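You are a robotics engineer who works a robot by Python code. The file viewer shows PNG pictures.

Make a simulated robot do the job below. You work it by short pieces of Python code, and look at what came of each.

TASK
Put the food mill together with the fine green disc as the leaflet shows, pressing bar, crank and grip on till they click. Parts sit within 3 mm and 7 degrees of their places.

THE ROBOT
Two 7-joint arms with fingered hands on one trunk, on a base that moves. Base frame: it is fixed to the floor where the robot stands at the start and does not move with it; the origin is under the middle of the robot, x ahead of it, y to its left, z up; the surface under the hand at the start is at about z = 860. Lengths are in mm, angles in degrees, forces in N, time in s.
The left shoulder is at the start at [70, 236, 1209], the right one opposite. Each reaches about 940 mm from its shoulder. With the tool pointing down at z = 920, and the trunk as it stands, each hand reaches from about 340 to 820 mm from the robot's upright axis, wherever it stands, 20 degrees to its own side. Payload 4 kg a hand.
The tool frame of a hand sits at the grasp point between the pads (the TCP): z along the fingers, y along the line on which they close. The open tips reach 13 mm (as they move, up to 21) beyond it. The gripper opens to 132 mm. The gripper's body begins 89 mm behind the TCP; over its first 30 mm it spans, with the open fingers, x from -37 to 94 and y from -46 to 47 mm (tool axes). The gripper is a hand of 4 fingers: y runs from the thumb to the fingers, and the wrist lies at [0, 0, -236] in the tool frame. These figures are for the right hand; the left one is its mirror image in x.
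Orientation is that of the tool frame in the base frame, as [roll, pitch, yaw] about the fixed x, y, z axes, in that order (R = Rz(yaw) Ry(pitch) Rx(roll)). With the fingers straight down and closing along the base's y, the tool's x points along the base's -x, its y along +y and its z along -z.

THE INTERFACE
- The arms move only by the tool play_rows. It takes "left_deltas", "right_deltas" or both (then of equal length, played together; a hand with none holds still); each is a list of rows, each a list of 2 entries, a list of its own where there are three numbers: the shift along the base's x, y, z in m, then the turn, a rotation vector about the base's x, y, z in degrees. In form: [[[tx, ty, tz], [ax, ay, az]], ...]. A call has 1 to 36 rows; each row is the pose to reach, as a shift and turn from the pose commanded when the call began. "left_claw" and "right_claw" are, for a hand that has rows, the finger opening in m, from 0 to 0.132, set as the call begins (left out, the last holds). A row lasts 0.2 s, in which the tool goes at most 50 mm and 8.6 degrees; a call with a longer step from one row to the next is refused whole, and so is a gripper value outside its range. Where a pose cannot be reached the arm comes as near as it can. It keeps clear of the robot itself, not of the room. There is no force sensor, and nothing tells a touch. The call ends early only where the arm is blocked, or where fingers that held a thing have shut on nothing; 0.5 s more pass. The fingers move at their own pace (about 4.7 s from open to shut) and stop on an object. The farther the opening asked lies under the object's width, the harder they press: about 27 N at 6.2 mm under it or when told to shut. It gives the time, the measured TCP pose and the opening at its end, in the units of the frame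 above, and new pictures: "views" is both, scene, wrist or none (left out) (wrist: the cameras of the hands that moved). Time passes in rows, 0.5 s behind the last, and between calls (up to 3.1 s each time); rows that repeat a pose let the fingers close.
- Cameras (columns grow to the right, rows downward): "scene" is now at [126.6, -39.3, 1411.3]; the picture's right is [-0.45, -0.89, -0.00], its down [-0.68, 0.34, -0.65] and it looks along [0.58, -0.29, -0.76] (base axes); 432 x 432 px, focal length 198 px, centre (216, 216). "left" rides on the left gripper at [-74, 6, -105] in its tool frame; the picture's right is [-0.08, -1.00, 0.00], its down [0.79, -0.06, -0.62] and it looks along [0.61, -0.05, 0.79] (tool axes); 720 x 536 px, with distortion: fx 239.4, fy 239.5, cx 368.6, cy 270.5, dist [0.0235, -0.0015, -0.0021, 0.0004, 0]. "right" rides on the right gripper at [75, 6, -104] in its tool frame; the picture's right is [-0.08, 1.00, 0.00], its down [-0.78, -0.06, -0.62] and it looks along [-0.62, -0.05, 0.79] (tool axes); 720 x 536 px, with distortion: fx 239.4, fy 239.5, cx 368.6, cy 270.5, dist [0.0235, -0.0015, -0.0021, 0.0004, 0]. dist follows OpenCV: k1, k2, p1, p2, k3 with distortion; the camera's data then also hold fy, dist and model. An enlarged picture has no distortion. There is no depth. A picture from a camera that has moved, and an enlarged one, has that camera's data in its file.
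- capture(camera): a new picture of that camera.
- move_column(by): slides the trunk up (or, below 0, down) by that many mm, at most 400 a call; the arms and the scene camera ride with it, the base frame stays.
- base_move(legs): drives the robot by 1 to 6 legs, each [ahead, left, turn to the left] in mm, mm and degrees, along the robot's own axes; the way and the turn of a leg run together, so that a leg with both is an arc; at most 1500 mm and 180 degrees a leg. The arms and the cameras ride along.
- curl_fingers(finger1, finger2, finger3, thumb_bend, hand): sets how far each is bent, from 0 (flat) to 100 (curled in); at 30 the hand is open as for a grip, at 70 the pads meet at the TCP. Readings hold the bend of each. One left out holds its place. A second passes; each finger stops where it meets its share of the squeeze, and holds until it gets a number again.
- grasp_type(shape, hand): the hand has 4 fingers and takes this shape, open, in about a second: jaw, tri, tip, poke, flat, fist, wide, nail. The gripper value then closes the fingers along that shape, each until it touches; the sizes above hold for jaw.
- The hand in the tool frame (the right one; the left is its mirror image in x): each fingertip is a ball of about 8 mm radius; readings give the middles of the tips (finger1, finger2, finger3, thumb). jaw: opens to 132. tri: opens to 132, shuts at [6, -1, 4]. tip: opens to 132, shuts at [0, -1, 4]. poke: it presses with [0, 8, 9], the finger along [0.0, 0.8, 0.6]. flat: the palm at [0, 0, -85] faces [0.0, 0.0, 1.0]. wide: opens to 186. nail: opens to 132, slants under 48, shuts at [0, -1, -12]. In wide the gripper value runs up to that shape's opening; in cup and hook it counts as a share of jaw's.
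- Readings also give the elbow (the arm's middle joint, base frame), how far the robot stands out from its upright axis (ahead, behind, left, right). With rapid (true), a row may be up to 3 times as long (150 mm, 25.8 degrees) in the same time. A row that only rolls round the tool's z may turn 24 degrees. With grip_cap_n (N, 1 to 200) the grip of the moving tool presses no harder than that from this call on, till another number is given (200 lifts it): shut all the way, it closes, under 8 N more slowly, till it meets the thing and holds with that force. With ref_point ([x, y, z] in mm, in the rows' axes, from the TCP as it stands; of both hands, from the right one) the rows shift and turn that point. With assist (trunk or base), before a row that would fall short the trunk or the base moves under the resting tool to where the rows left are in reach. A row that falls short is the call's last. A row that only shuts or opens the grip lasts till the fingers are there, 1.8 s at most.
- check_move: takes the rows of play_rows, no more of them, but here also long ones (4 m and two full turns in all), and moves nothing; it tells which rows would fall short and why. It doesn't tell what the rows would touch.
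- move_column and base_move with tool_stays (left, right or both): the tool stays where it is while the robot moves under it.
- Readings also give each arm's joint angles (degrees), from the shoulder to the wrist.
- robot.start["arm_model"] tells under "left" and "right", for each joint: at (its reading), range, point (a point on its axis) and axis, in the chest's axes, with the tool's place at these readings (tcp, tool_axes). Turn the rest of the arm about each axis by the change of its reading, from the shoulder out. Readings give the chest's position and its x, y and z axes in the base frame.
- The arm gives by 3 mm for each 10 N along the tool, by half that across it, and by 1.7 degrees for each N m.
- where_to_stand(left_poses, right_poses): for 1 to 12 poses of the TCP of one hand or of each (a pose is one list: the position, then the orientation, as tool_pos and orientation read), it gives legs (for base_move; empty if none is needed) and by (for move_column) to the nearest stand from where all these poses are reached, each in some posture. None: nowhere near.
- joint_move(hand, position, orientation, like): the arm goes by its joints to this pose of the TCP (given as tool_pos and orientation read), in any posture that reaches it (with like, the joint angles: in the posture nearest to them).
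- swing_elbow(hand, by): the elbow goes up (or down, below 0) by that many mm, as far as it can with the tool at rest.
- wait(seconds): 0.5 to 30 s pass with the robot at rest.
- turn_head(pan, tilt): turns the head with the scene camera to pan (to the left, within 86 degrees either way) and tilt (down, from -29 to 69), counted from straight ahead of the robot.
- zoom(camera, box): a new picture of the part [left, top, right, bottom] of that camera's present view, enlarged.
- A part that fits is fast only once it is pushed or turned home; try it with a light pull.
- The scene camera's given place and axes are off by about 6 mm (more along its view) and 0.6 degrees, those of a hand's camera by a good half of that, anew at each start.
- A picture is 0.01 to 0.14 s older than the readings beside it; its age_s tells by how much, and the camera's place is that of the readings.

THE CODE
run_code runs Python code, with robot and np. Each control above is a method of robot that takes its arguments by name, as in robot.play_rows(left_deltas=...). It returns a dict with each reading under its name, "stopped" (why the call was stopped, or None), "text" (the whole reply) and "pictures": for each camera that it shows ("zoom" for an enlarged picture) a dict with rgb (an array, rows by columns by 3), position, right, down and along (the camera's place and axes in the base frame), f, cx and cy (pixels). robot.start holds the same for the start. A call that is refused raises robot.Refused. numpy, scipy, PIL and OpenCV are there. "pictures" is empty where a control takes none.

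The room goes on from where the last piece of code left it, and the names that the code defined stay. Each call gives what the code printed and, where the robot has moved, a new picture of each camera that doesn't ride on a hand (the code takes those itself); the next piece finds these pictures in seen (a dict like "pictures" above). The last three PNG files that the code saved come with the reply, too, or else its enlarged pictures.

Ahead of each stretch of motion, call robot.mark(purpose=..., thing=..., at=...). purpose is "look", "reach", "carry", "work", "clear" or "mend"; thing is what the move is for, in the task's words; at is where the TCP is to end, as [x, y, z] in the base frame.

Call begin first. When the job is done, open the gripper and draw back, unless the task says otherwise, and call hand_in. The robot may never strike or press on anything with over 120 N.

Request:
begin()

```text
The code runs in /workdir/runs/start0.
time: 0.0
left_tool_pos: [518.4, -0.5, 1251.7]
left_orientation: [179.9, -0.1, -179.9]
left_finger_gap: 131.7
left_shape: jaw
left_bend: [30.0, 30.0, 30.0, 30.0]
left_fingertips: [[-22.7, 73.4, 5.3], [0.4, 74.2, 4.9], [22.8, 74.1, 5.4], [0.5, -76.4, 3.7]]
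left_joint angles: [150.1, -8.6, -131.2, 65.8, -82.3, 72.9, -124.9]
left_elbow: [255.4, 160.6, 1493.7]
right_tool_pos: [415.6, -528.1, 1173.1]
right_orientation: [180.0, -0.1, 180.0]
right_finger_gap: 131.8
right_shape: jaw
right_bend: [30.0, 30.0, 30.0, 30.0]
right_fingertips: [[23.2, 73.4, 5.1], [0.1, 74.0, 4.9], [-22.8, 74.0, 5.6], [-0.3, -75.6, 3.9]]
right_joint angles: [-4.4, 137.8, 3.2, 92.5, -83.8, 47.4, 8.6]
right_elbow: [121.1, -467.2, 1465.0]
trunk travel left (down, up): [-688.0, 252.0]
robot x, y, heading: [3.0, 0.6, 0.0]
stands out: [619.0, 288.0, 299.0, 615.0]
chest position: [3.4, -3.3, 1208.3]
chest axes: [[1.0, 0.0, -0.0028], [0.0, 1.0, 0.0019], [0.0028, -0.0019, 1.0]]
head pan, tilt: [-26.7, 49.4]
at 0 s; pictures: scene
```

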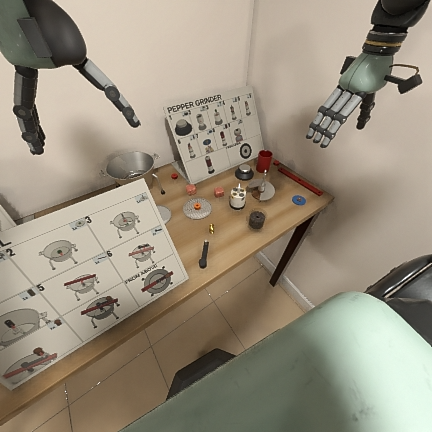

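```python
print(robot.start.keys())
print(robot.start['arm_model'])
from PIL import Image
def save(p,name):
    Image.fromarray(np.array(p['rgb']).astype(np.uint8)).save(name)
z=robot.zoom(camera='scene',box=[0,170,200,400]); save(z['pictures']['zoom'],'a.png')
z=robot.zoom(camera='scene',box=[90,130,230,270]); save(z['pictures']['zoom'],'b.png')
z=robot.zoom(camera='scene',box=[190,130,330,270]); save(z['pictures']['zoom'],'c.png')
print(z['text'])
print({k:v for k,v in z['pictures']['zoom'].items() if k!='rgb'})
```

```text
dict_keys(['stopped', 'text', 'time', 'left_tool_pos', 'left_orientation', 'left_finger_gap', 'left_shape', 'left_bend', 'left_fingertips', 'left_joint angles', 'left_elbow', 'right_tool_pos', 'right_orientation', 'right_finger_gap', 'right_shape', 'right_bend', 'right_fingertips', 'right_joint angles', 'right_elbow', 'trunk travel left (down, up)', 'robot x, y, heading', 'stands out', 'chest position', 'chest axes', 'head pan, tilt', 'pictures', 'arm_model'])
{'left': {'at': [150.06, -8.56, -131.24, 65.84, -82.26, 72.92, -124.87], 'range': [[-66.0, 170.0], [-23.0, 147.0], [-147.0, 147.0], [2.0, 144.0], [-84.0, 84.0], [-115.0, 115.0], [-172.0, 172.0]], 'point': [[66.6, 164.6, 0.1], [66.6, 237.8, 0.0], [117.8, 222.5, 89.5], [253.4, 163.4, 285.0], [449.2, -38.5, 305.3], [510.9, 4.4, 282.4], [511.1, 4.2, 227.4]], 'axis': [[0.0, -1.0, 0.0019], [-0.8679, 0.001, 0.4967], [-0.4912, 0.1471, -0.8586], [0.7014, 0.6513, -0.2896], [-0.2368, -0.1704, -0.9565], [-0.5716, 0.8205, -0.0047], [-0.0044, 0.0026, 1.0]], 'slides': [False, False, False, False, False, False, False], 'tcp': [511.9, 3.8, 46.0], 'tool_axes': [[-1.0, 0.0001, -0.0044], [0.0001, 1.0, -0.0026], [0.0044, -0.0026, -1.0]]}, 'right': {'at': [-4.42, 137.83, 3.22, 92.48, -83.81, 47.37, 8.63], 'range':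 [[-66.0, 170.0], [-23.0, 147.0], [-147.0, 147.0], [2.0, 144.0], [-84.0, 84.0], [-115.0, 115.0], [-172.0, 172.0]], 'point': [[66.6, -159.9, 0.8], [66.6, -233.2, 0.9], [72.3, -303.0, 78.1], [117.0, -464.6, 257.0], [398.9, -465.8, 260.9], [407.8, -523.0, 208.0], [408.1, -523.2, 153.0]], 'axis': [[0.0, -1.0, 0.0019], [-0.9972, 0.0001, 0.0742], [0.055, -0.6699, 0.7404], [-0.0062, 0.7413, 0.6712], [0.0981, -0.6675, 0.7381], [0.9887, 0.15, 0.0042], [0.0047, -0.0029, -1.0]], 'slides': [False, False, False, False, False, False, False], 'tcp': [408.9, -523.7, -28.4], 'tool_axes': [[-1.0, 0.0, -0.0047], [0.0, 1.0, -0.0029], [0.0047, -0.0029, -1.0]]}}
3.09 times; it has an f, cx and cy of its own
{'position': array([ 126.6,  -39.3, 1411.3]), 'right': array([-4.493e-01, -8.934e-01, -5.000e-04]), 'down': array([-0.6806,  0.3426, -0.6476]), 'along': array([ 0.5787, -0.2907, -0.762 ]), 'f': 610.0, 'cx': 80.2, 'cy': 265.4, 'age_s': 0.026}
at 0 s; pictures: a.png, b.png, c.png
```

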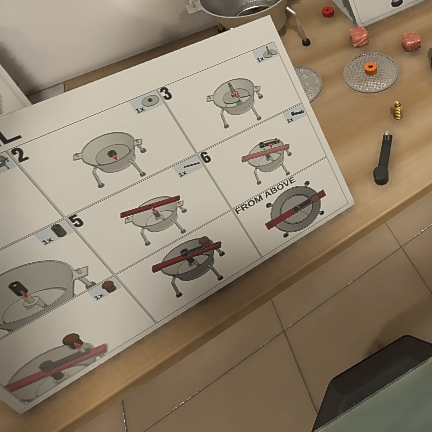

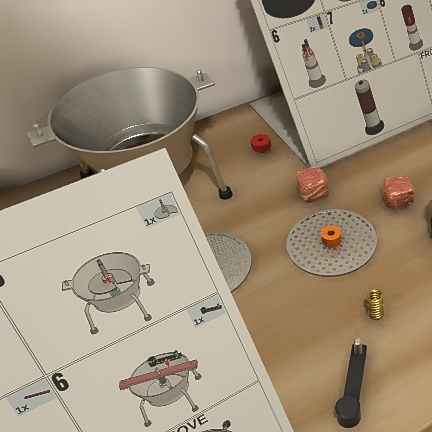

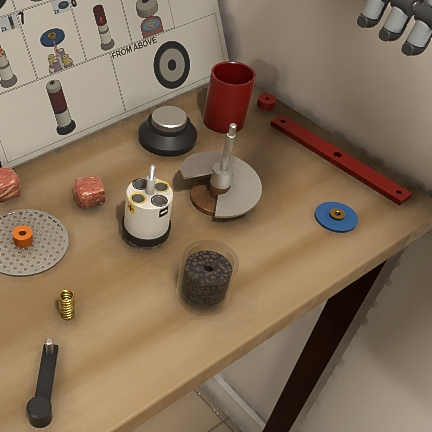

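```python
l=robot.capture(camera='left'); save(l['pictures']['left'],'a.png')
r=robot.capture(camera='right'); save(r['pictures']['right'],'b.png')
print({k:v for k,v in l['pictures']['left'].items() if k!='rgb'})
print({k:v for k,v in r['pictures']['right'].items() if k!='rgb'})
import inspect
print([m for m in dir(robot) if not m.startswith('_')])
```

```text
{'position': array([ 592.6,    4.2, 1355.7]), 'right': array([ 0.0774, -0.997 , -0.0016]), 'down': array([-0.7827, -0.0617,  0.6192]), 'along': array([-0.6175, -0.0466, -0.7851]), 'f': 239.4, 'cx': 368.6, 'cy': 270.5, 'fy': 239.5, 'dist': array([ 0.0235, -0.0015, -0.0021,  0.0004,  0.    ]), 'model': 'radial', 'age_s': 0.035}
{'position': array([ 340. , -522.1, 1279.8]), 'right': array([7.80e-02, 9.97e-01, 2.00e-04]), 'down': array([ 0.7855, -0.0616,  0.6158]), 'along': array([ 0.6139, -0.0478, -0.7879]), 'f': 239.4, 'cx': 368.6, 'cy': 270.5, 'fy': 239.5, 'dist': array([ 0.0235, -0.0015, -0.0021,  0.0004,  0.    ]), 'model': 'radial', 'age_s': 0.023}
['Refused', 'start']
at 0 s; pictures: a.png, b.png
```

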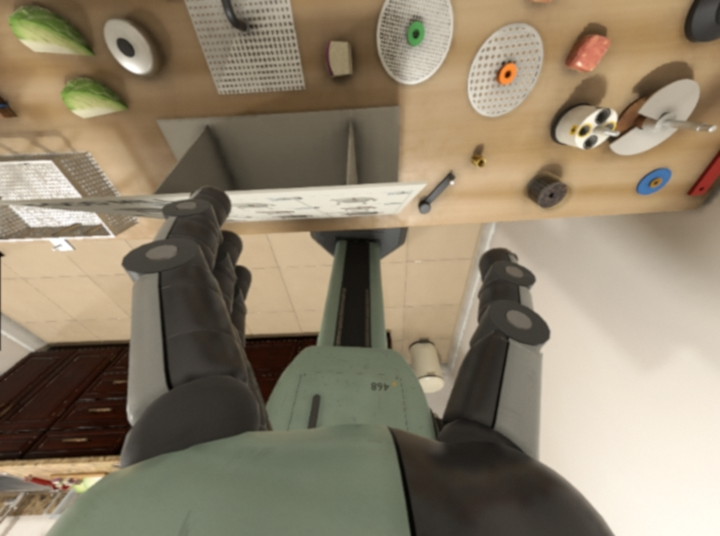

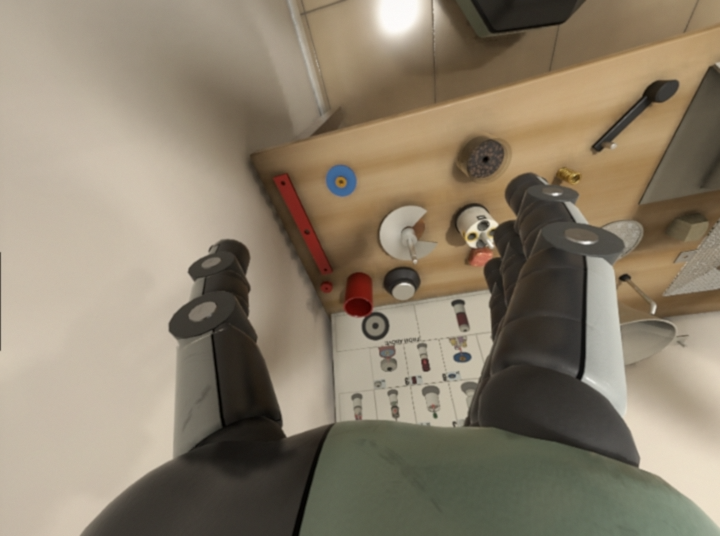

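```python
P0=dict(scene=robot.capture(camera='scene')['pictures']['scene'],left=l['pictures']['left'],right=r['pictures']['right'])
Z0={}
for nm,box in dict(bowl=[96,135,168,207],disc=[150,175,222,247],crank=[170,205,242,277],rotor=[225,145,297,217],bar=[260,145,332,217]).items():
    Z0[nm]=robot.zoom(camera='scene',box=box)['pictures']['zoom']
robot.mark(purpose='look',thing='leaflet',at=[415.6,-528.1,1173.1])
h=robot.turn_head(pan=20,tilt=50)
print(h['text'])
save(h['pictures']['scene'],'a.png')
```

```text
time: 1.5
left_tool_pos: [518.5, -0.6, 1251.7]
left_orientation: [179.9, -0.1, -179.9]
left_finger_gap: 131.7
left_shape: jaw
left_bend: [30.0, 30.0, 30.0, 30.0]
left_fingertips: [[-22.7, 73.4, 5.3], [0.4, 74.2, 4.9], [22.8, 74.1, 5.4], [0.5, -76.4, 3.7]]
left_joint angles: [150.1, -8.8, -131.6, 65.7, -82.2, 73.3, -125.1]
left_elbow: [257.6, 157.7, 1493.2]
right_tool_pos: [415.8, -528.0, 1172.8]
right_orientation: [180.0, -0.1, 180.0]
right_finger_gap: 131.8
right_shape: jaw
right_bend: [30.0, 30.0, 30.0, 30.0]
right_fingertips: [[23.2, 73.4, 5.1], [0.1, 74.0, 4.9], [-22.8, 74.0, 5.6], [-0.3, -75.6, 3.9]]
right_joint angles: [-4.5, 137.8, 3.2, 92.4, -83.8, 47.4, 8.6]
right_elbow: [122.3, -469.1, 1463.7]
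trunk travel left (down, up): [-688.0, 252.0]
robot x, y, heading: [3.0, 0.6, 0.0]
stands out: [620.0, 288.0, 299.0, 615.0]
chest position: [3.4, -3.4, 1208.3]
chest axes: [[1.0, 0.0, -0.0028], [0.0, 1.0, 0.002], [0.0028, -0.002, 1.0]]
head pan, tilt: [20.0, 49.9]
at 2 s; pictures: scene, a.png
```

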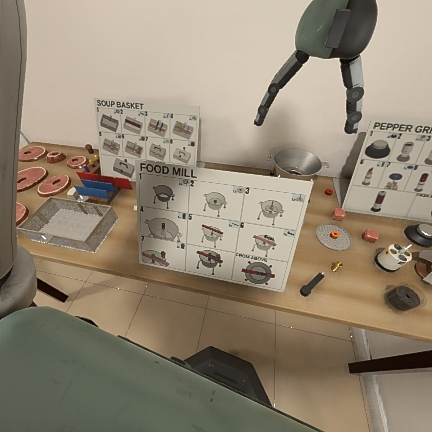

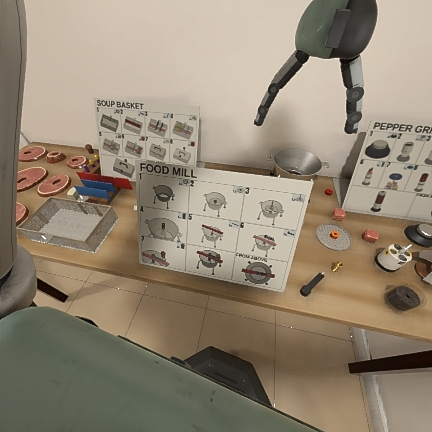

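```python
import cv2
def Z(cam,box):
    return robot.zoom(camera=cam,box=[int(round(b)) for b in box])['pictures']['zoom']
def mosaic(ps,name,cols=2,scale=1):
    ims=[np.array(p['rgb']).astype(np.uint8) if isinstance(p,dict) else p for p in ps]
    H=max(i.shape[0] for i in ims);W=max(i.shape[1] for i in ims)
    rows=(len(ims)+cols-1)//cols
    M=np.zeros((rows*H,cols*W,3),np.uint8)
    for k,i in enumerate(ims):
        M[(k//cols)*H:(k//cols)*H+i.shape[0],(k%cols)*W:(k%cols)*W+i.shape[1]]=i
    if scale!=1: M=cv2.resize(M,None,fx=scale,fy=scale,interpolation=cv2.INTER_CUBIC)
    Image.fromarray(M).save(name)
P1=h['pictures']['scene']
cs=[(165,192),(217,198),(274,206),(163,226),(213,235),(266,242),(162,253),(210,262),(259,272)]
pan=[Z('scene',[c[0]-33,c[1]-33,c[0]+33,c[1]+33]) for c in cs]
mosaic(pan[:4],'a.png',2,1.5);mosaic(pan[4:8],'b.png',2,1.5);mosaic(pan[8:],'c.png',1,2)
```

```text
at 2 s; pictures: a.png, b.png, c.png
```

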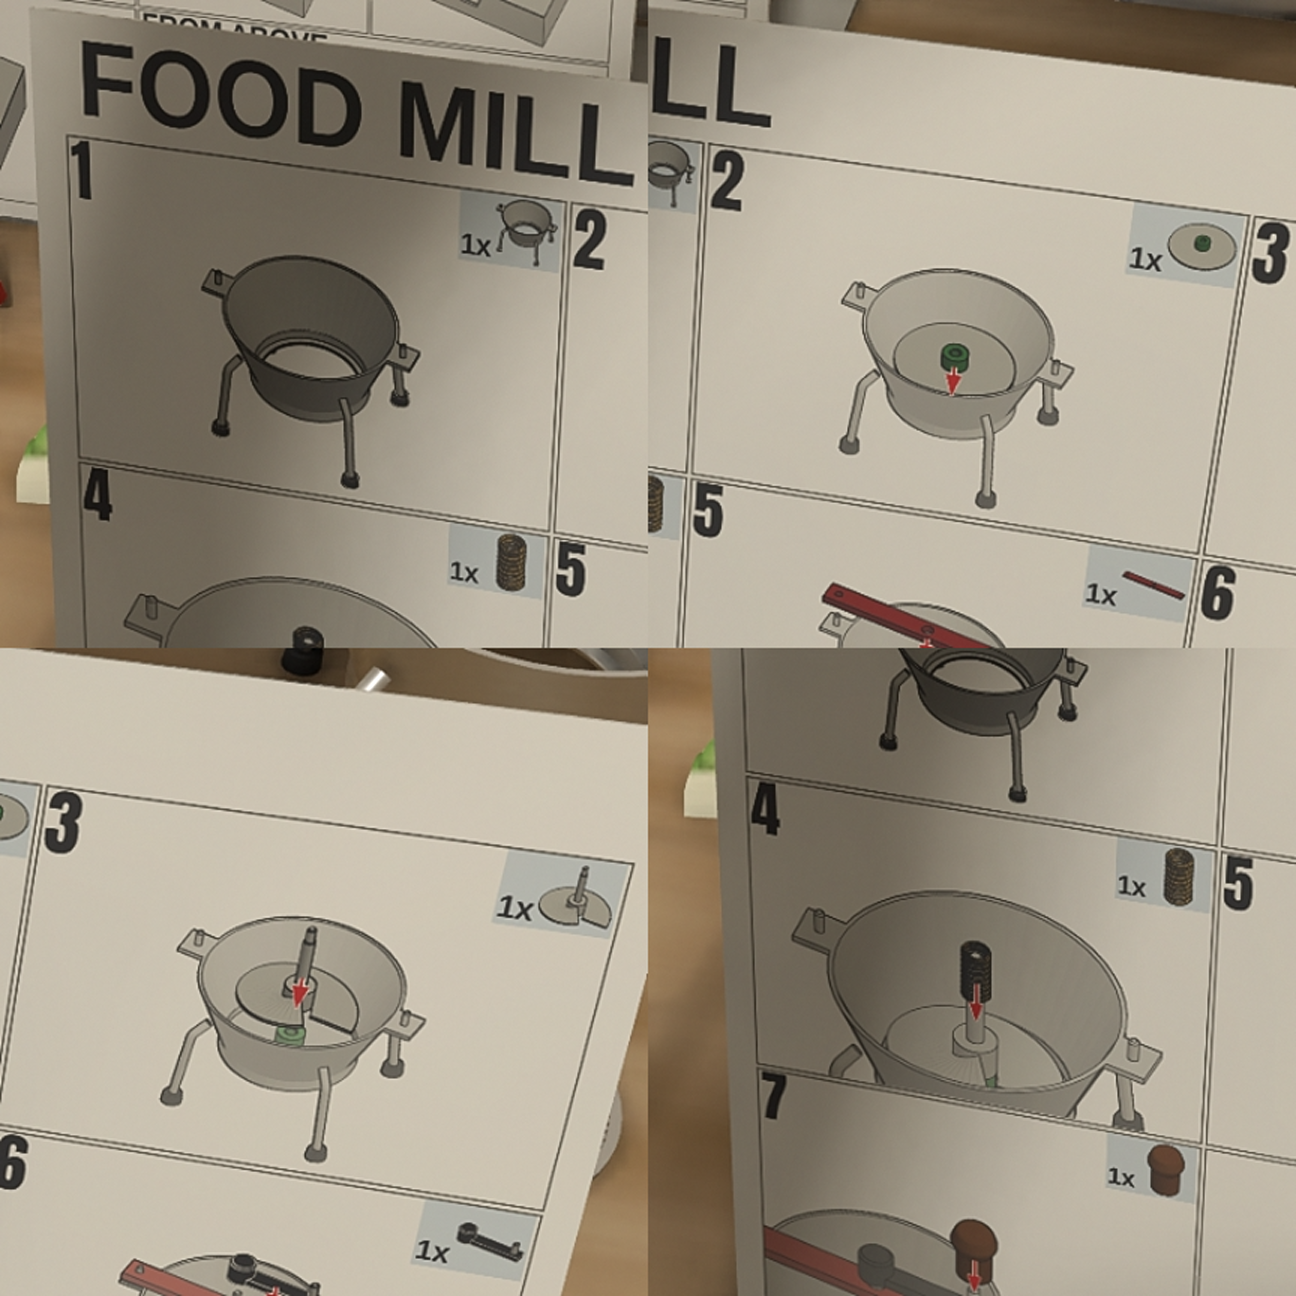

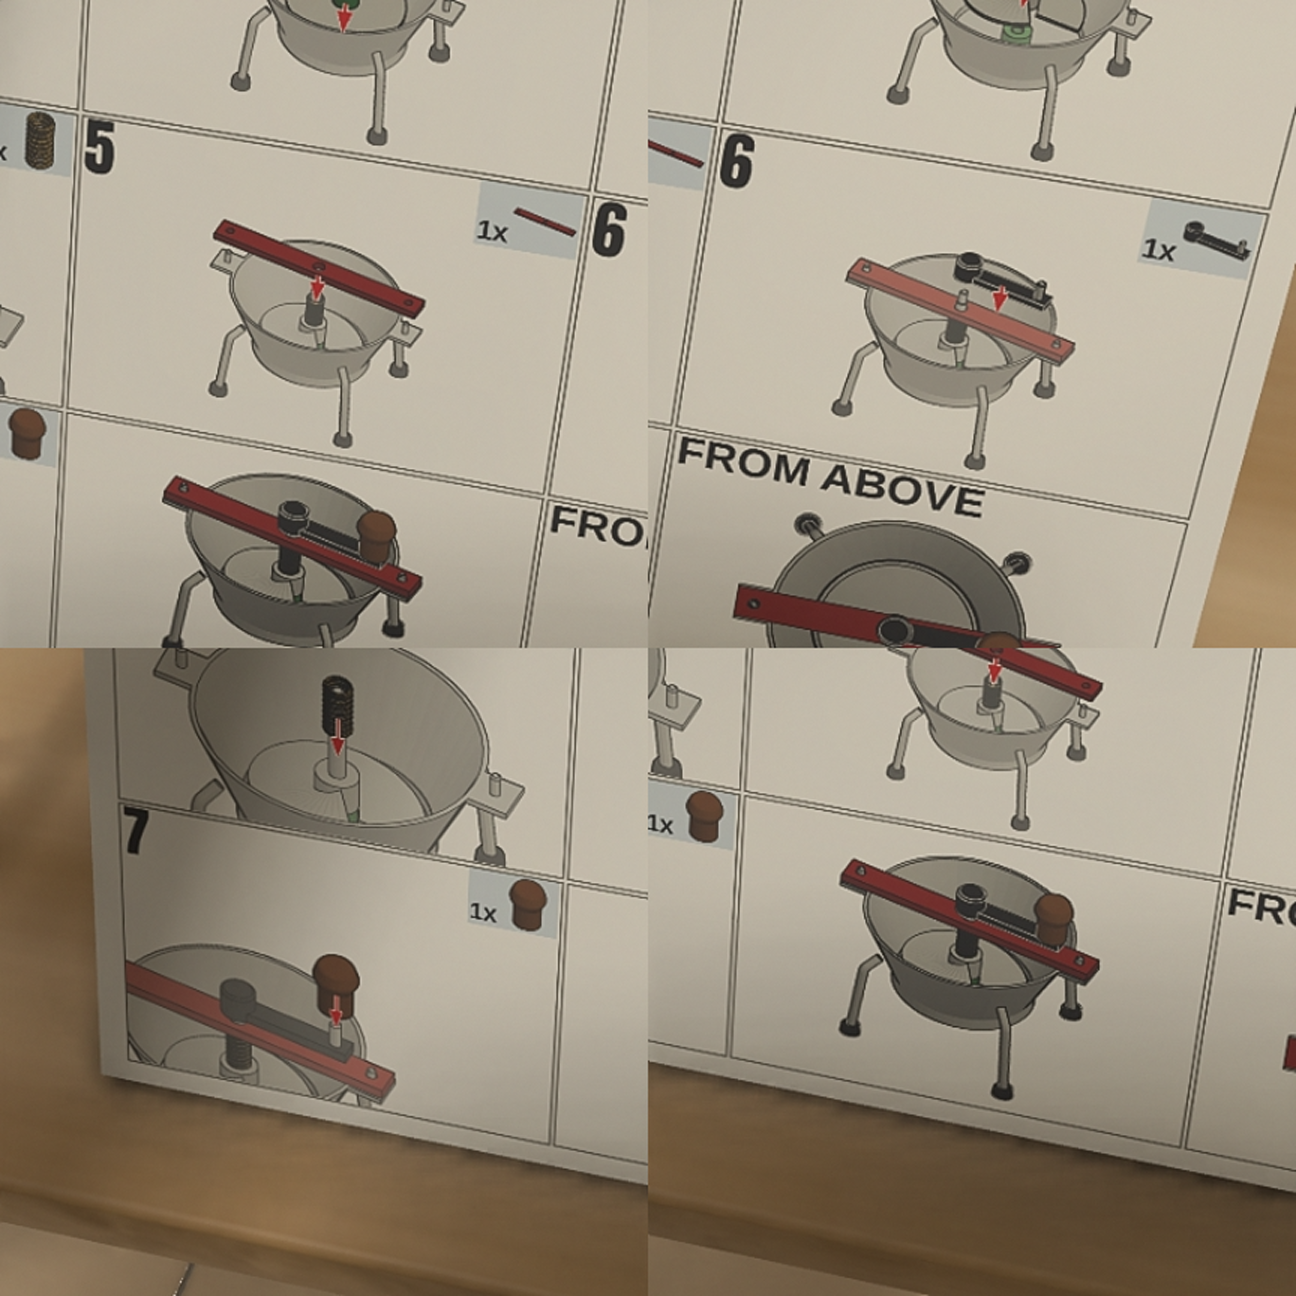

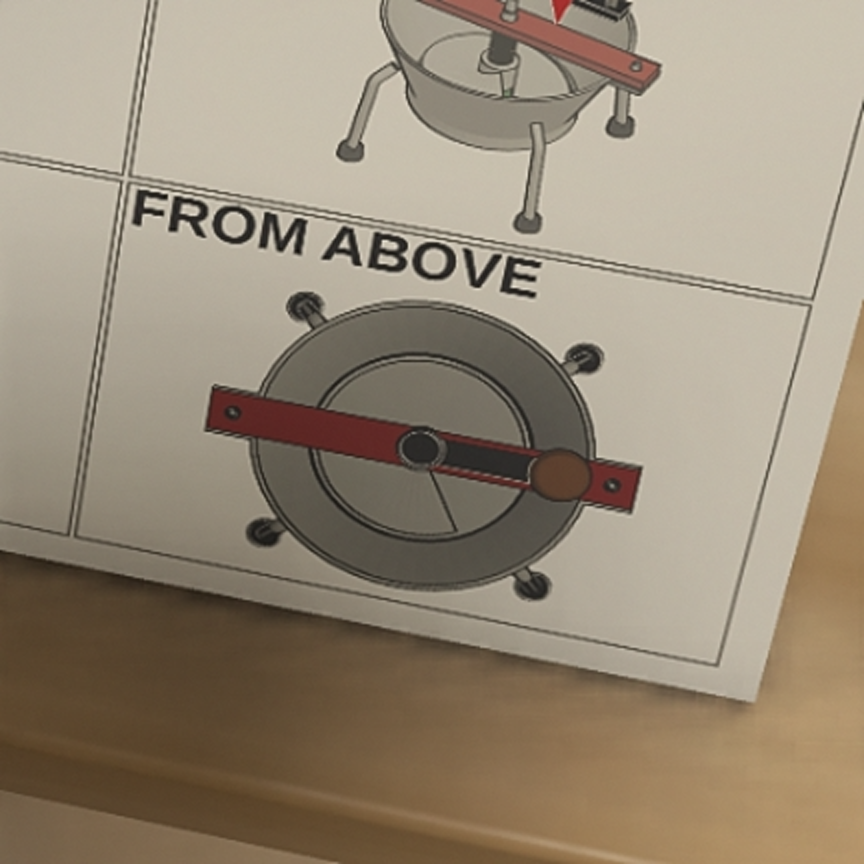

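```python
ps=[Z('scene',b) for b in ([15,125,87,197],[65,130,137,202],[15,180,87,252],[65,180,137,252])]
mosaic(ps,'a.png',2,1.3)
Z1={}
Z1['grip']=ps[1]
for nm,box in dict(bowl=[262,130,334,202],disc=[305,180,377,252],crank=[290,240,362,312],rotor=[360,220,432,292]).items():
    Z1[nm]=Z('scene',box)
mosaic([Z1[k] for k in ['bowl','disc','crank','rotor']],'b.png',2,1.5)
mosaic([Z0[k] for k in ['bowl','crank','rotor','bar']],'c.png',2,1.5)
```

```text
at 2 s; pictures: a.png, b.png, c.png
```

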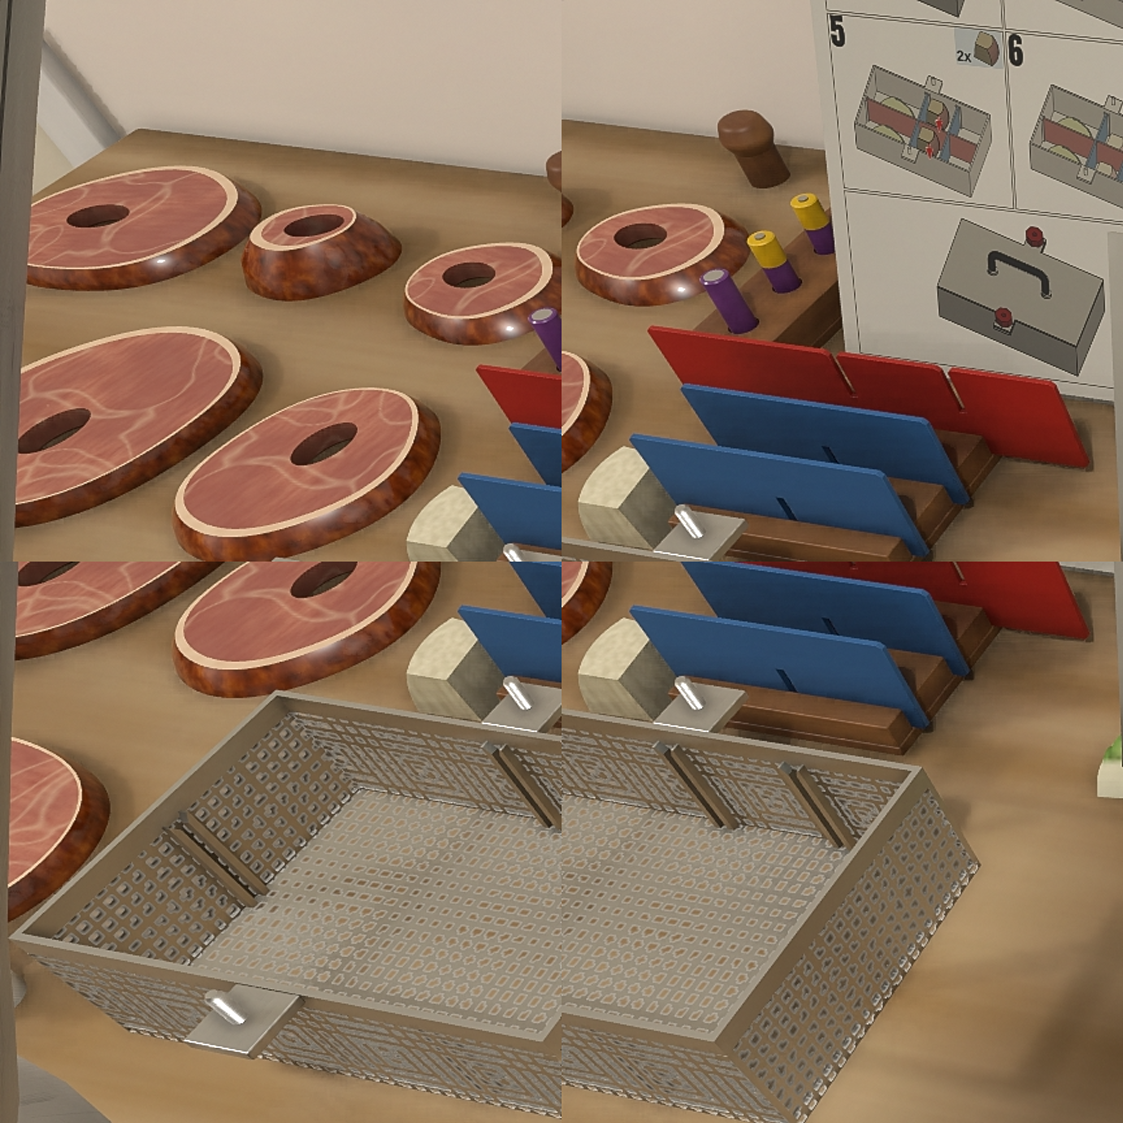

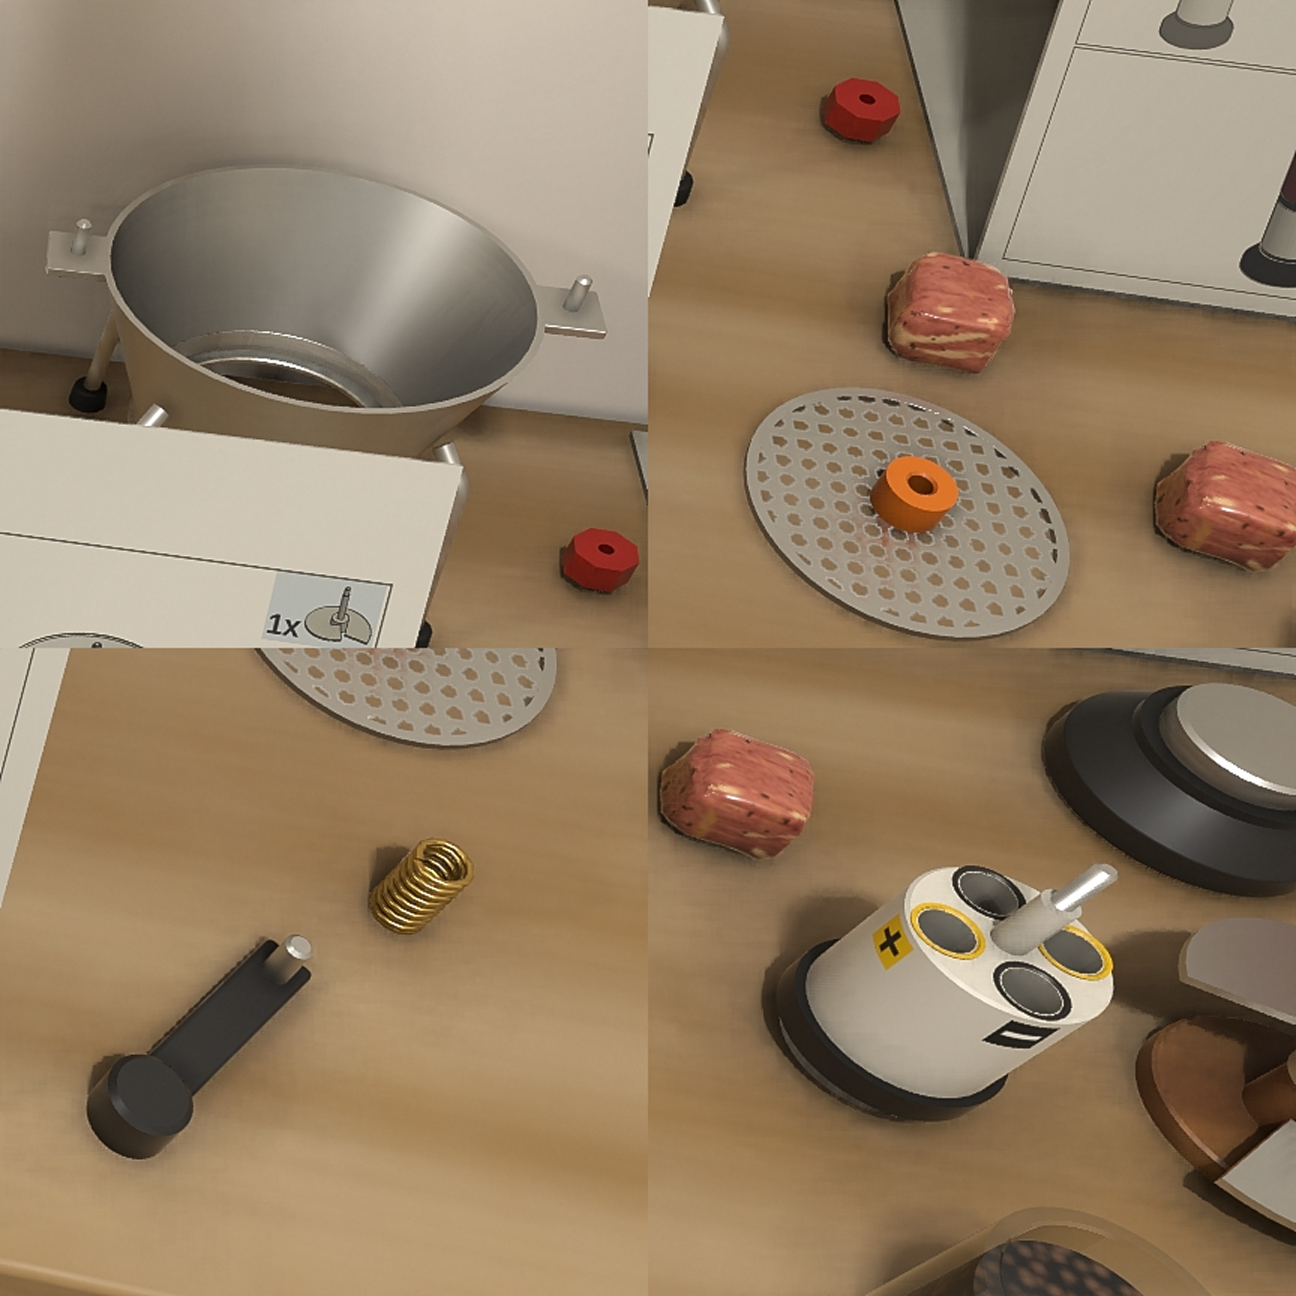

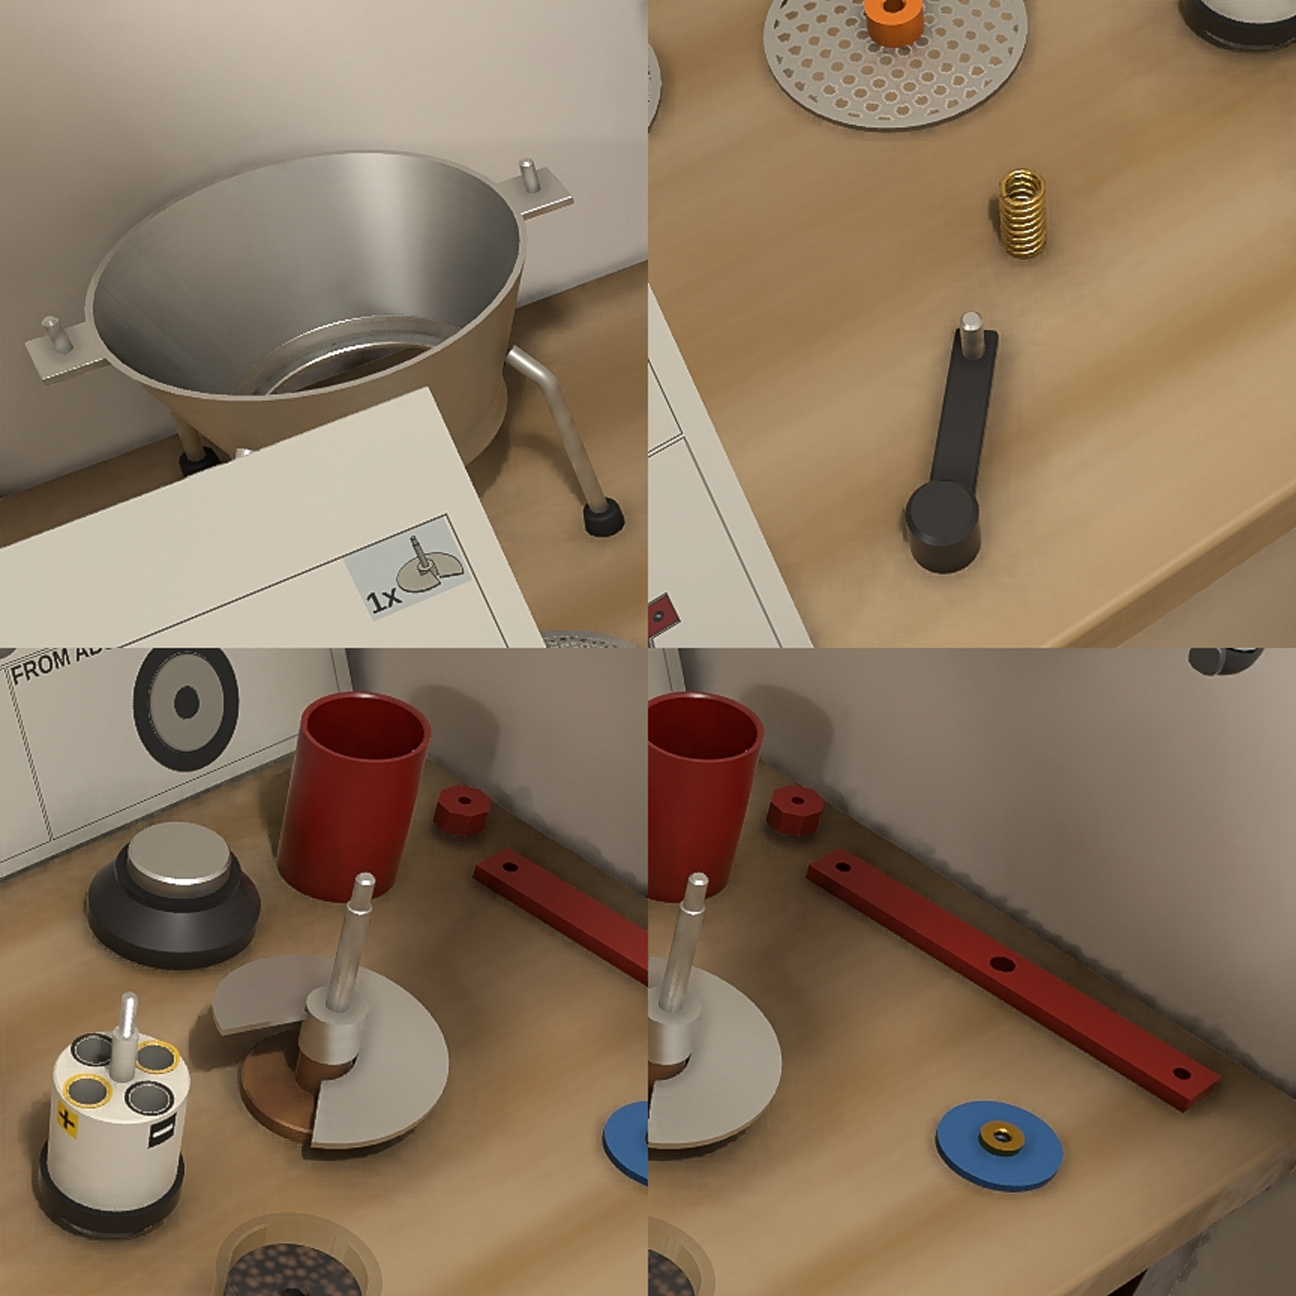

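```python
from scipy.spatial.transform import Rotation as Rot
from scipy.optimize import least_squares
np.set_printoptions(precision=1,suppress=True,linewidth=160)
def ray(p,u,v):
    fx=p['f'];fy=p.get('fy',fx)
    if p.get('dist') is not None:
        K=np.array([[fx,0,p['cx']],[0,fy,p['cy']],[0,0,1]])
        x,y=cv2.undistortPoints(np.array([[[u,v]]],float),K,np.array(p['dist']))[0,0]
    else: x=(u-p['cx'])/fx;y=(v-p['cy'])/fy
    d=np.array(p['along'])+x*np.array(p['right'])+y*np.array(p['down'])
    return np.array(p['position'],float),d/np.linalg.norm(d)
def onz(p,u,v,z):
    o,d=ray(p,u,v);return o+d*(z-o[2])/d[2]
def proj(p,X):
    X=np.atleast_2d(X)-np.array(p['position'])
    zc=X@np.array(p['along']);x=X@np.array(p['right'])/zc;y=X@np.array(p['down'])/zc
    if p.get('dist') is not None:
        k1,k2,p1,p2,k3=p['dist'];r2=x*x+y*y;s=1+k1*r2+k2*r2**2+k3*r2**3
        x,y=x*s+2*p1*x*y+p2*(r2+2*x*x),y*s+p1*(r2+2*y*y)+2*p2*x*y
    return np.c_[p['cx']+p['f']*x,p['cy']+p.get('fy',p['f'])*y]
def tri(*obs):
    A=np.zeros((3,3));b=np.zeros(3);rs=[ray(*o) for o in obs]
    for o,d in rs:
        M=np.eye(3)-np.outer(d,d);A+=M;b+=M@o
    X=np.linalg.solve(A,b)
    return X,np.array([np.linalg.norm(np.cross(X-o,d)) for o,d in rs])
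ZR={};ZL={}
for nm,box in dict(bar=[230,150,410,310],rotor=[360,195,460,275],crank=[545,70,705,200],bowl=[580,215,720,375]).items():
    ZR[nm]=Z('right',box);print(ZR[nm]['rgb'].shape,ZR[nm]['f'],ZR[nm]['cx'],ZR[nm]['cy'],ZR[nm]['along'])
for nm,box in dict(disc=[340,0,490,112],crank=[390,130,520,228],rotor=[590,70,720,200]).items():
    ZL[nm]=Z('left',box);print(ZL[nm]['rgb'].shape)
mosaic(list(ZR.values()),'a.png');mosaic(list(ZL.values()),'b.png')
```

```text
(540, 720, 3) 814.3 523.8 405.7 [ 0.6 -0.  -0.8]
(540, 720, 3) 1622.2 80.6 508.9 [ 0.6 -0.  -0.8]
(540, 720, 3) 1015.2 -687.6 822.9 [ 0.6 -0.  -0.8]
(540, 720, 3) 823.7 -496.4 185.8 [ 0.6 -0.  -0.8]
(540, 720, 3)
(540, 720, 3)
(540, 720, 3)
at 2 s; pictures: a.png, b.png
```

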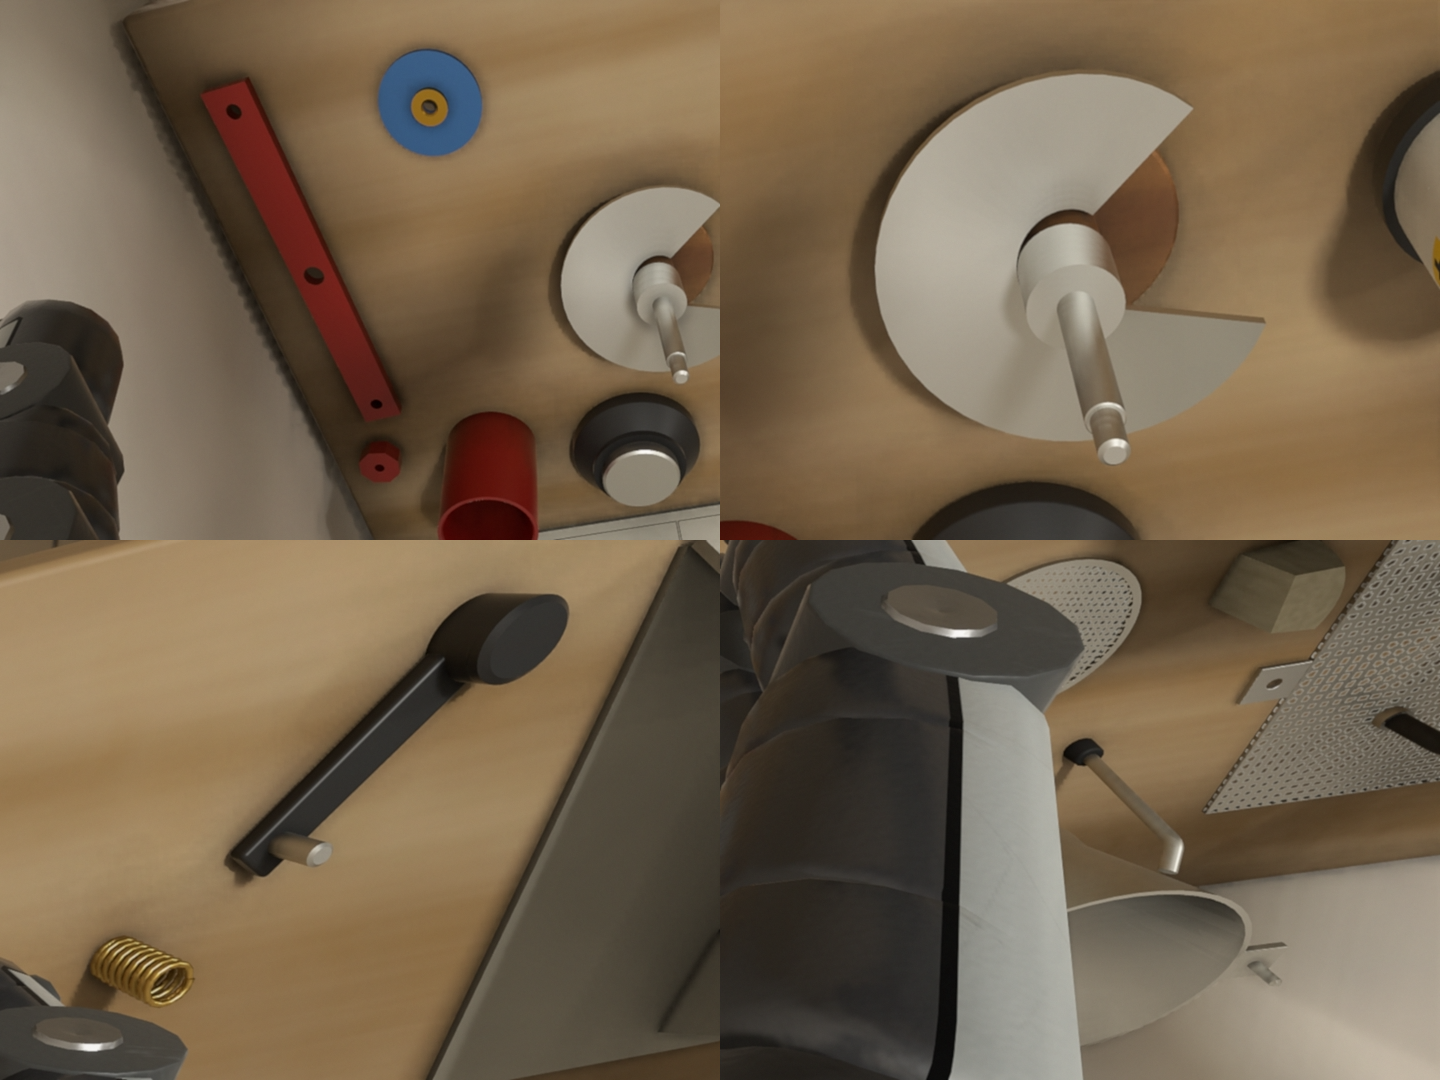

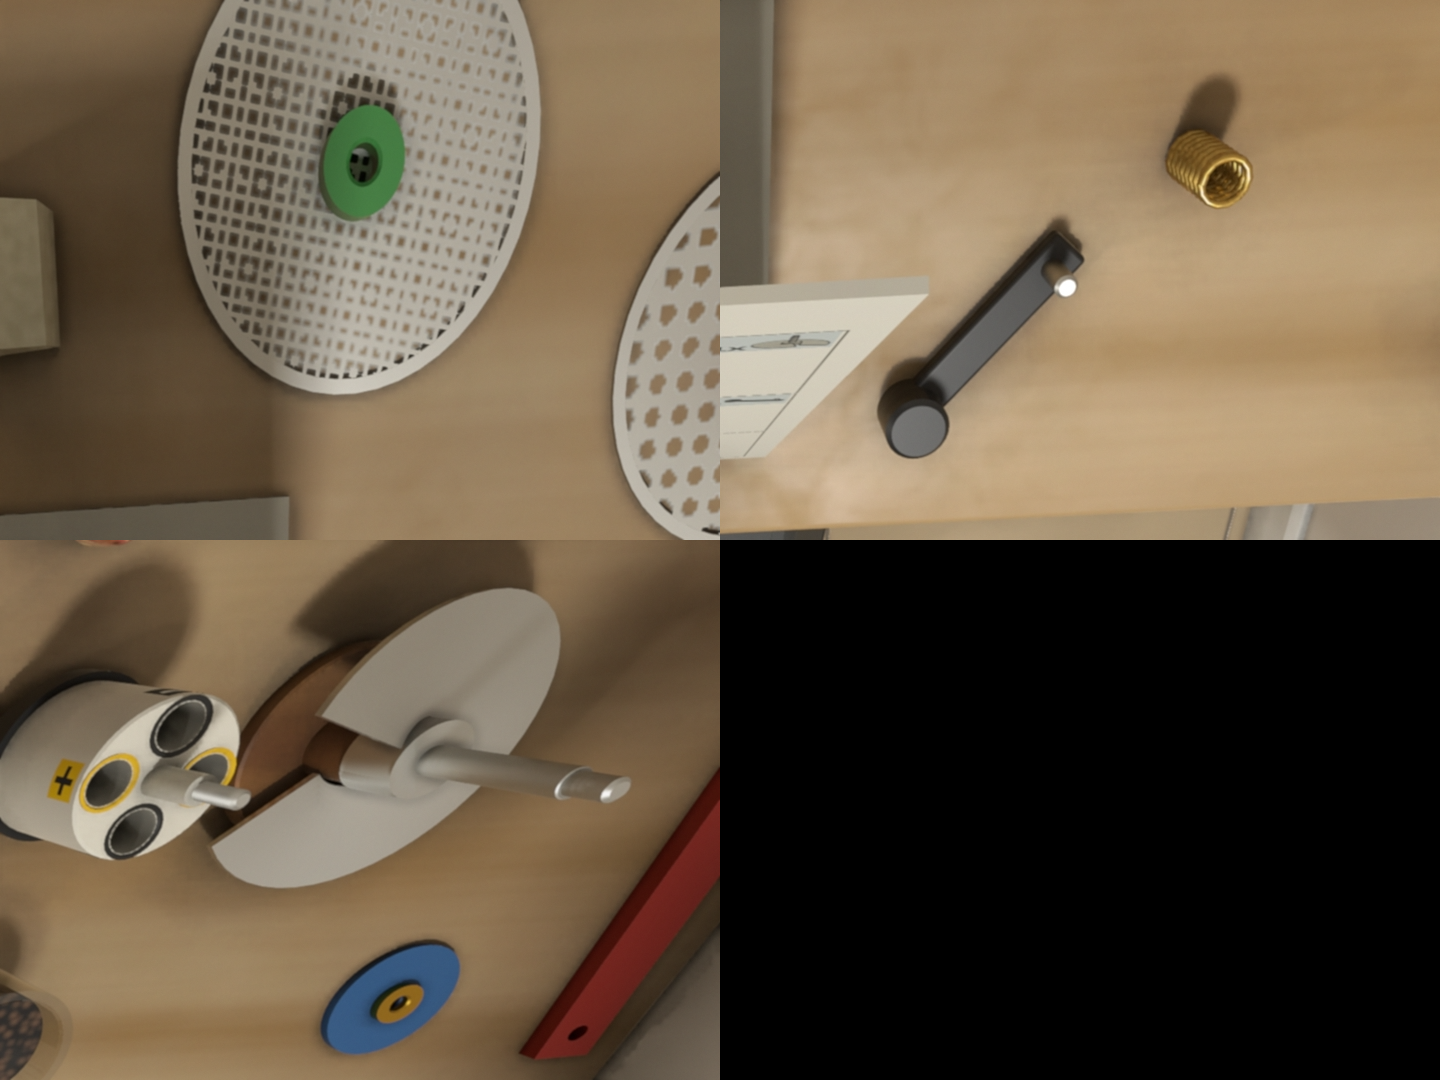

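```python
def m15(U,V): return ((U%648+.5)/1.5-.5,(V%648+.5)/1.5-.5)
def mh(U,V): return (U%720,V%540)
for d,c in ((Z0,'scene'),(Z1,'scene'),(ZR,'right'),(ZL,'left')):
    for p in d.values(): p['cam']=c
for k in P0: P0[k]['cam']=k
P1['cam']='scene'
def Z(cam,box):
    p=robot.zoom(camera=cam,box=[int(round(b)) for b in box])['pictures']['zoom'];p['cam']=cam;return p
def C(cam):
    p=robot.capture(camera=cam)['pictures'][cam];p['cam']=cam;return p
CAL={c:np.zeros(6) for c in ('scene','left','right')}
def cor(p,cal=None):
    c=(cal or CAL)[p['cam']]
    R=np.array([p['right'],p['down'],p['along']],float).T
    R2=R@Rot.from_rotvec(np.radians(c[3:])).as_matrix()
    q={k:v for k,v in p.items() if k!='rgb'}
    q.update(position=np.array(p['position'])+R@c[:3],right=R2[:,0],down=R2[:,1],along=R2[:,2]);return q
OBS=[]
def ob(n,p,uv,s=1.0): OBS.append((n,p,uv[0]+.5*0,uv[1]+.5*0,s))
ob('cpin',Z0['crank'],m15(972,320));ob('cpin',Z1['crank'],m15(297,947));ob('cpin',ZR['crank'],mh(321,854));ob('cpin',ZL['crank'],mh(1067,287))
ob('chub',Z0['crank'],m15(941,512));ob('chub',Z1['crank'],m15(148,1090));ob('chub',ZR['crank'],mh(526,638));ob('chub',ZL['crank'],mh(918,429))
ob('spr',Z0['crank'],m15(1023,186));ob('spr',Z1['crank'],m15(445,864));ob('spr',ZR['crank'],mh(170,984));ob('spr',ZL['crank'],mh(1226,182))
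ob('rtop',Z0['rotor'],m15(365,879));ob('rtop',ZR['rotor'],mh(1113,452));ob('rtop',ZL['rotor'],mh(616,790))
ob('blue',Z0['bar'],m15(1002,1135));ob('blue',ZR['bar'],mh(429,107));ob('blue',ZL['rotor'],mh(401,1003))
ob('bar0',Z0['bar'],m15(1181,1073));ob('bar0',ZR['bar'],mh(233,111));ob('bar0',ZL['rotor'],mh(577,1033))
ob('bar1',Z0['bar'],m15(1002,964));ob('bar1',ZR['bar'],mh(314,275))
ob('bar2',Z0['bar'],m15(843,867));ob('bar2',ZR['bar'],mh(376,404))
ob('nut',Z0['bar'],m15(797,800));ob('nut',ZR['bar'],mh(379,467))
ob('pinL',Z0['bowl'],m15(50,321));ob('pinL',Z1['bowl'],m15(84,223));ob('pinL',ZR['bowl'],mh(1276,980))
ob('leafTR',Z0['bowl'],m15(428,388));ob('leafTR',Z1['bowl'],m15(461,466));ob('leafTR',ZL['crank'],mh(928,293))
PTS={}
def BA(verbose=True):
    names=sorted({o[0] for o in OBS});names=[n for n in names if sum(o[0]==n for o in OBS)>1]
    cams=list(CAL)
    X0=[tri(*[(cor(o[1]),o[2],o[3]) for o in OBS if o[0]==n])[0] for n in names]
    x0=np.r_[np.concatenate([CAL[c] for c in cams]),np.concatenate(X0)]
    sg=dict(scene=np.array([4,4,7,.4,.4,.4]),left=np.array([2,2,3,.22,.22,.22]),right=np.array([2,2,3,.22,.22,.22]))
    O=[o for o in OBS if o[0] in names]
    def res(x,raw=False):
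        cal={c:x[6*i:6*i+6] for i,c in enumerate(cams)};X=dict(zip(names,x[18:].reshape(-1,3)))
        r=[];cache={}
        for n,p,u,v,s in O:
            if id(p) not in cache: cache[id(p)]=cor(p,cal)
            o,d=ray(cache[id(p)],u,v);e=np.cross(X[n]-o,d)
            r.append(e if raw else e/(s*np.hypot(.3,np.linalg.norm(X[n]-o)*.0007)))
        if raw: return r
        return np.r_[np.concatenate(r),np.concatenate([cal[c]/sg[c] for c in cams])]
    s=least_squares(res,x0)
    cov=np.linalg.inv(s.jac.T@s.jac);sd=np.sqrt(np.diag(cov))
    for i,c in enumerate(cams):
        CAL[c]=s.x[6*i:6*i+6]
        if verbose: print(c,np.round(CAL[c],2).tolist(),np.round(sd[6*i:6*i+6],2).tolist())
    rr=res(s.x,True)
    for i,n in enumerate(names):
        PTS[n]=s.x[18+3*i:21+3*i]
        if verbose: print(n,PTS[n],'sd',sd[18+3*i:21+3*i],'res',np.array([np.linalg.norm(e) for e,o in zip(rr,O) if o[0]==n]))
BA()
s0=cor(P0['scene']);s1=cor(P1)
print('grip base',onz(cor(Z1['grip']),(767-561.6)/1.3,174/1.3,860))
print('green',onz(cor(ZL['disc']),364,162,875))
for n,(p,u,v) in dict(cornerR=(ZR['bar'],124,22),sideR=(ZR['bar'],375,538),backL=(Z1['grip'],0,120/1.3),backL2=(Z1['grip'],(822-561.6)/1.3,151/1.3),back=(Z1['bowl'],0,349/1.5),back2=(Z1['bowl'],431,425/1.5),leafBL=(P1,137,262),leafBR=(P1,283,292),front=(P1,200,290),soupBL=(P1,101,175),pepBL=(P1,341,209)).items():
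    print(n,onz(cor(p),u,v,860))
```

```text
scene [3.01, -1.46, 9.42, 0.26, 0.01, 0.37] [1.37, 2.06, 1.61, 0.13, 0.14, 0.09]
left [1.5, 0.12, -1.29, -0.01, 0.25, 0.01] [1.2, 1.72, 2.04, 0.18, 0.11, 0.15]
right [1.93, 1.53, 3.18, -0.16, 0.1, 0.36] [1.72, 1.51, 1.89, 0.17, 0.15, 0.1]
bar0 [ 465.7 -672.4  869.4] sd [2.1 2.8 3.2] res [0.2 0.1 0.3]
bar1 [ 559.3 -654.5  869.5] sd [2.6 2.8 3.4] res [0. 0.]
bar2 [ 653.9 -637.7  869. ] sd [3.1 2.8 3.4] res [0.4 0.2]
blue [ 472.2 -575.5  869.2] sd [1.9 2.2 2.9] res [0.1 0.1 0.2]
chub [ 393.8 -132.4  882.2] sd [1.4 0.9 2.5] res [0.3 0.6 0.5 0.1]
cpin [ 452.  -170.7  888.5] sd [1.6 1.  2.5] res [0.2 0.4 0.2 0. ]
leafTR [ 520.6  -59.6 1124.9] sd [1.6 1.  2. ] res [0.1 0.1 0. ]
nut [ 700.1 -643.4  877.7] sd [3.5 2.9 3.3] res [0.2 0.1]
pinL [799.1  51.  999.7] sd [3.  1.7 2.5] res [0.1 0.2 0.1]
rtop [ 570.1 -464.6  975.2] sd [2.  1.8 2.3] res [0.2 0.  0.1]
spr [ 491.5 -210.1  895.8] sd [1.7 1.1 2.5] res [0.1 0.7 0.3 0.3]
grip base [756.6 911.6 860. ]
green [646.1 -61.3 875. ]
cornerR [ 423.3 -714.8  860. ]
sideR [ 786.1 -665.5  860. ]
backL [ 764.  1089.8  860. ]
backL2 [790.2 897.  860. ]
back [901.9  81.2 860. ]
back2 [ 943.9 -221.5  860. ]
leafBL [319.7 347.1 860. ]
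leafBR [376.  -79.7 860. ]
front [305.6 134.9 860. ]
soupBL [625.3 740.4 860. ]
pepBL [ 755.4 -241.7  860. ]
at 2 s; pictures: none, as the robot has not moved
```

```python
p=Z('scene',[240,0,390,150]);mosaic([p],'a.png',1,2)
pHandL=p
im=np.array(P0['scene']['rgb']).astype(np.uint8)
mosaic([im[0:160,0:160],im[0:160,272:432]],'b.png',2,4)
def RPY(R): return Rot.from_matrix(R).as_euler('xyz',degrees=True)
def RM(rpy): return Rot.from_euler('xyz',rpy,degrees=True).as_matrix()
def Rz(a): return Rot.from_euler('z',a,degrees=True).as_matrix()
def Rv(v): return Rot.from_rotvec(np.radians(v)).as_matrix()
RD=np.diag([-1.,1,-1])
for yaw in (0,45,90,135,180,-45,-90):
    o=list(RPY(Rz(yaw)@RD))
    w=robot.where_to_stand(right_poses=[[646,-61,880]+o,[812,-44,940]+o,[812,-44,1100]+o])
    print(yaw,w['text'])
```

```text
0 legs: [[225.0, 75.0, 0.0]]
by: 0.0
45 legs: [[225.0, 75.0, 0.0]]
by: 0.0
90 legs: [[225.0, 75.0, 0.0]]
by: 0.0
135 legs: [[225.0, 150.0, 0.0]]
by: 0.0
180 legs: [[225.0, 75.0, 0.0]]
by: 0.0
-45 legs: [[225.0, 75.0, 0.0]]
by: 0.0
-90 legs: [[225.0, 150.0, 0.0]]
by: 0.0
at 2 s; pictures: scene, a.png, b.png
```

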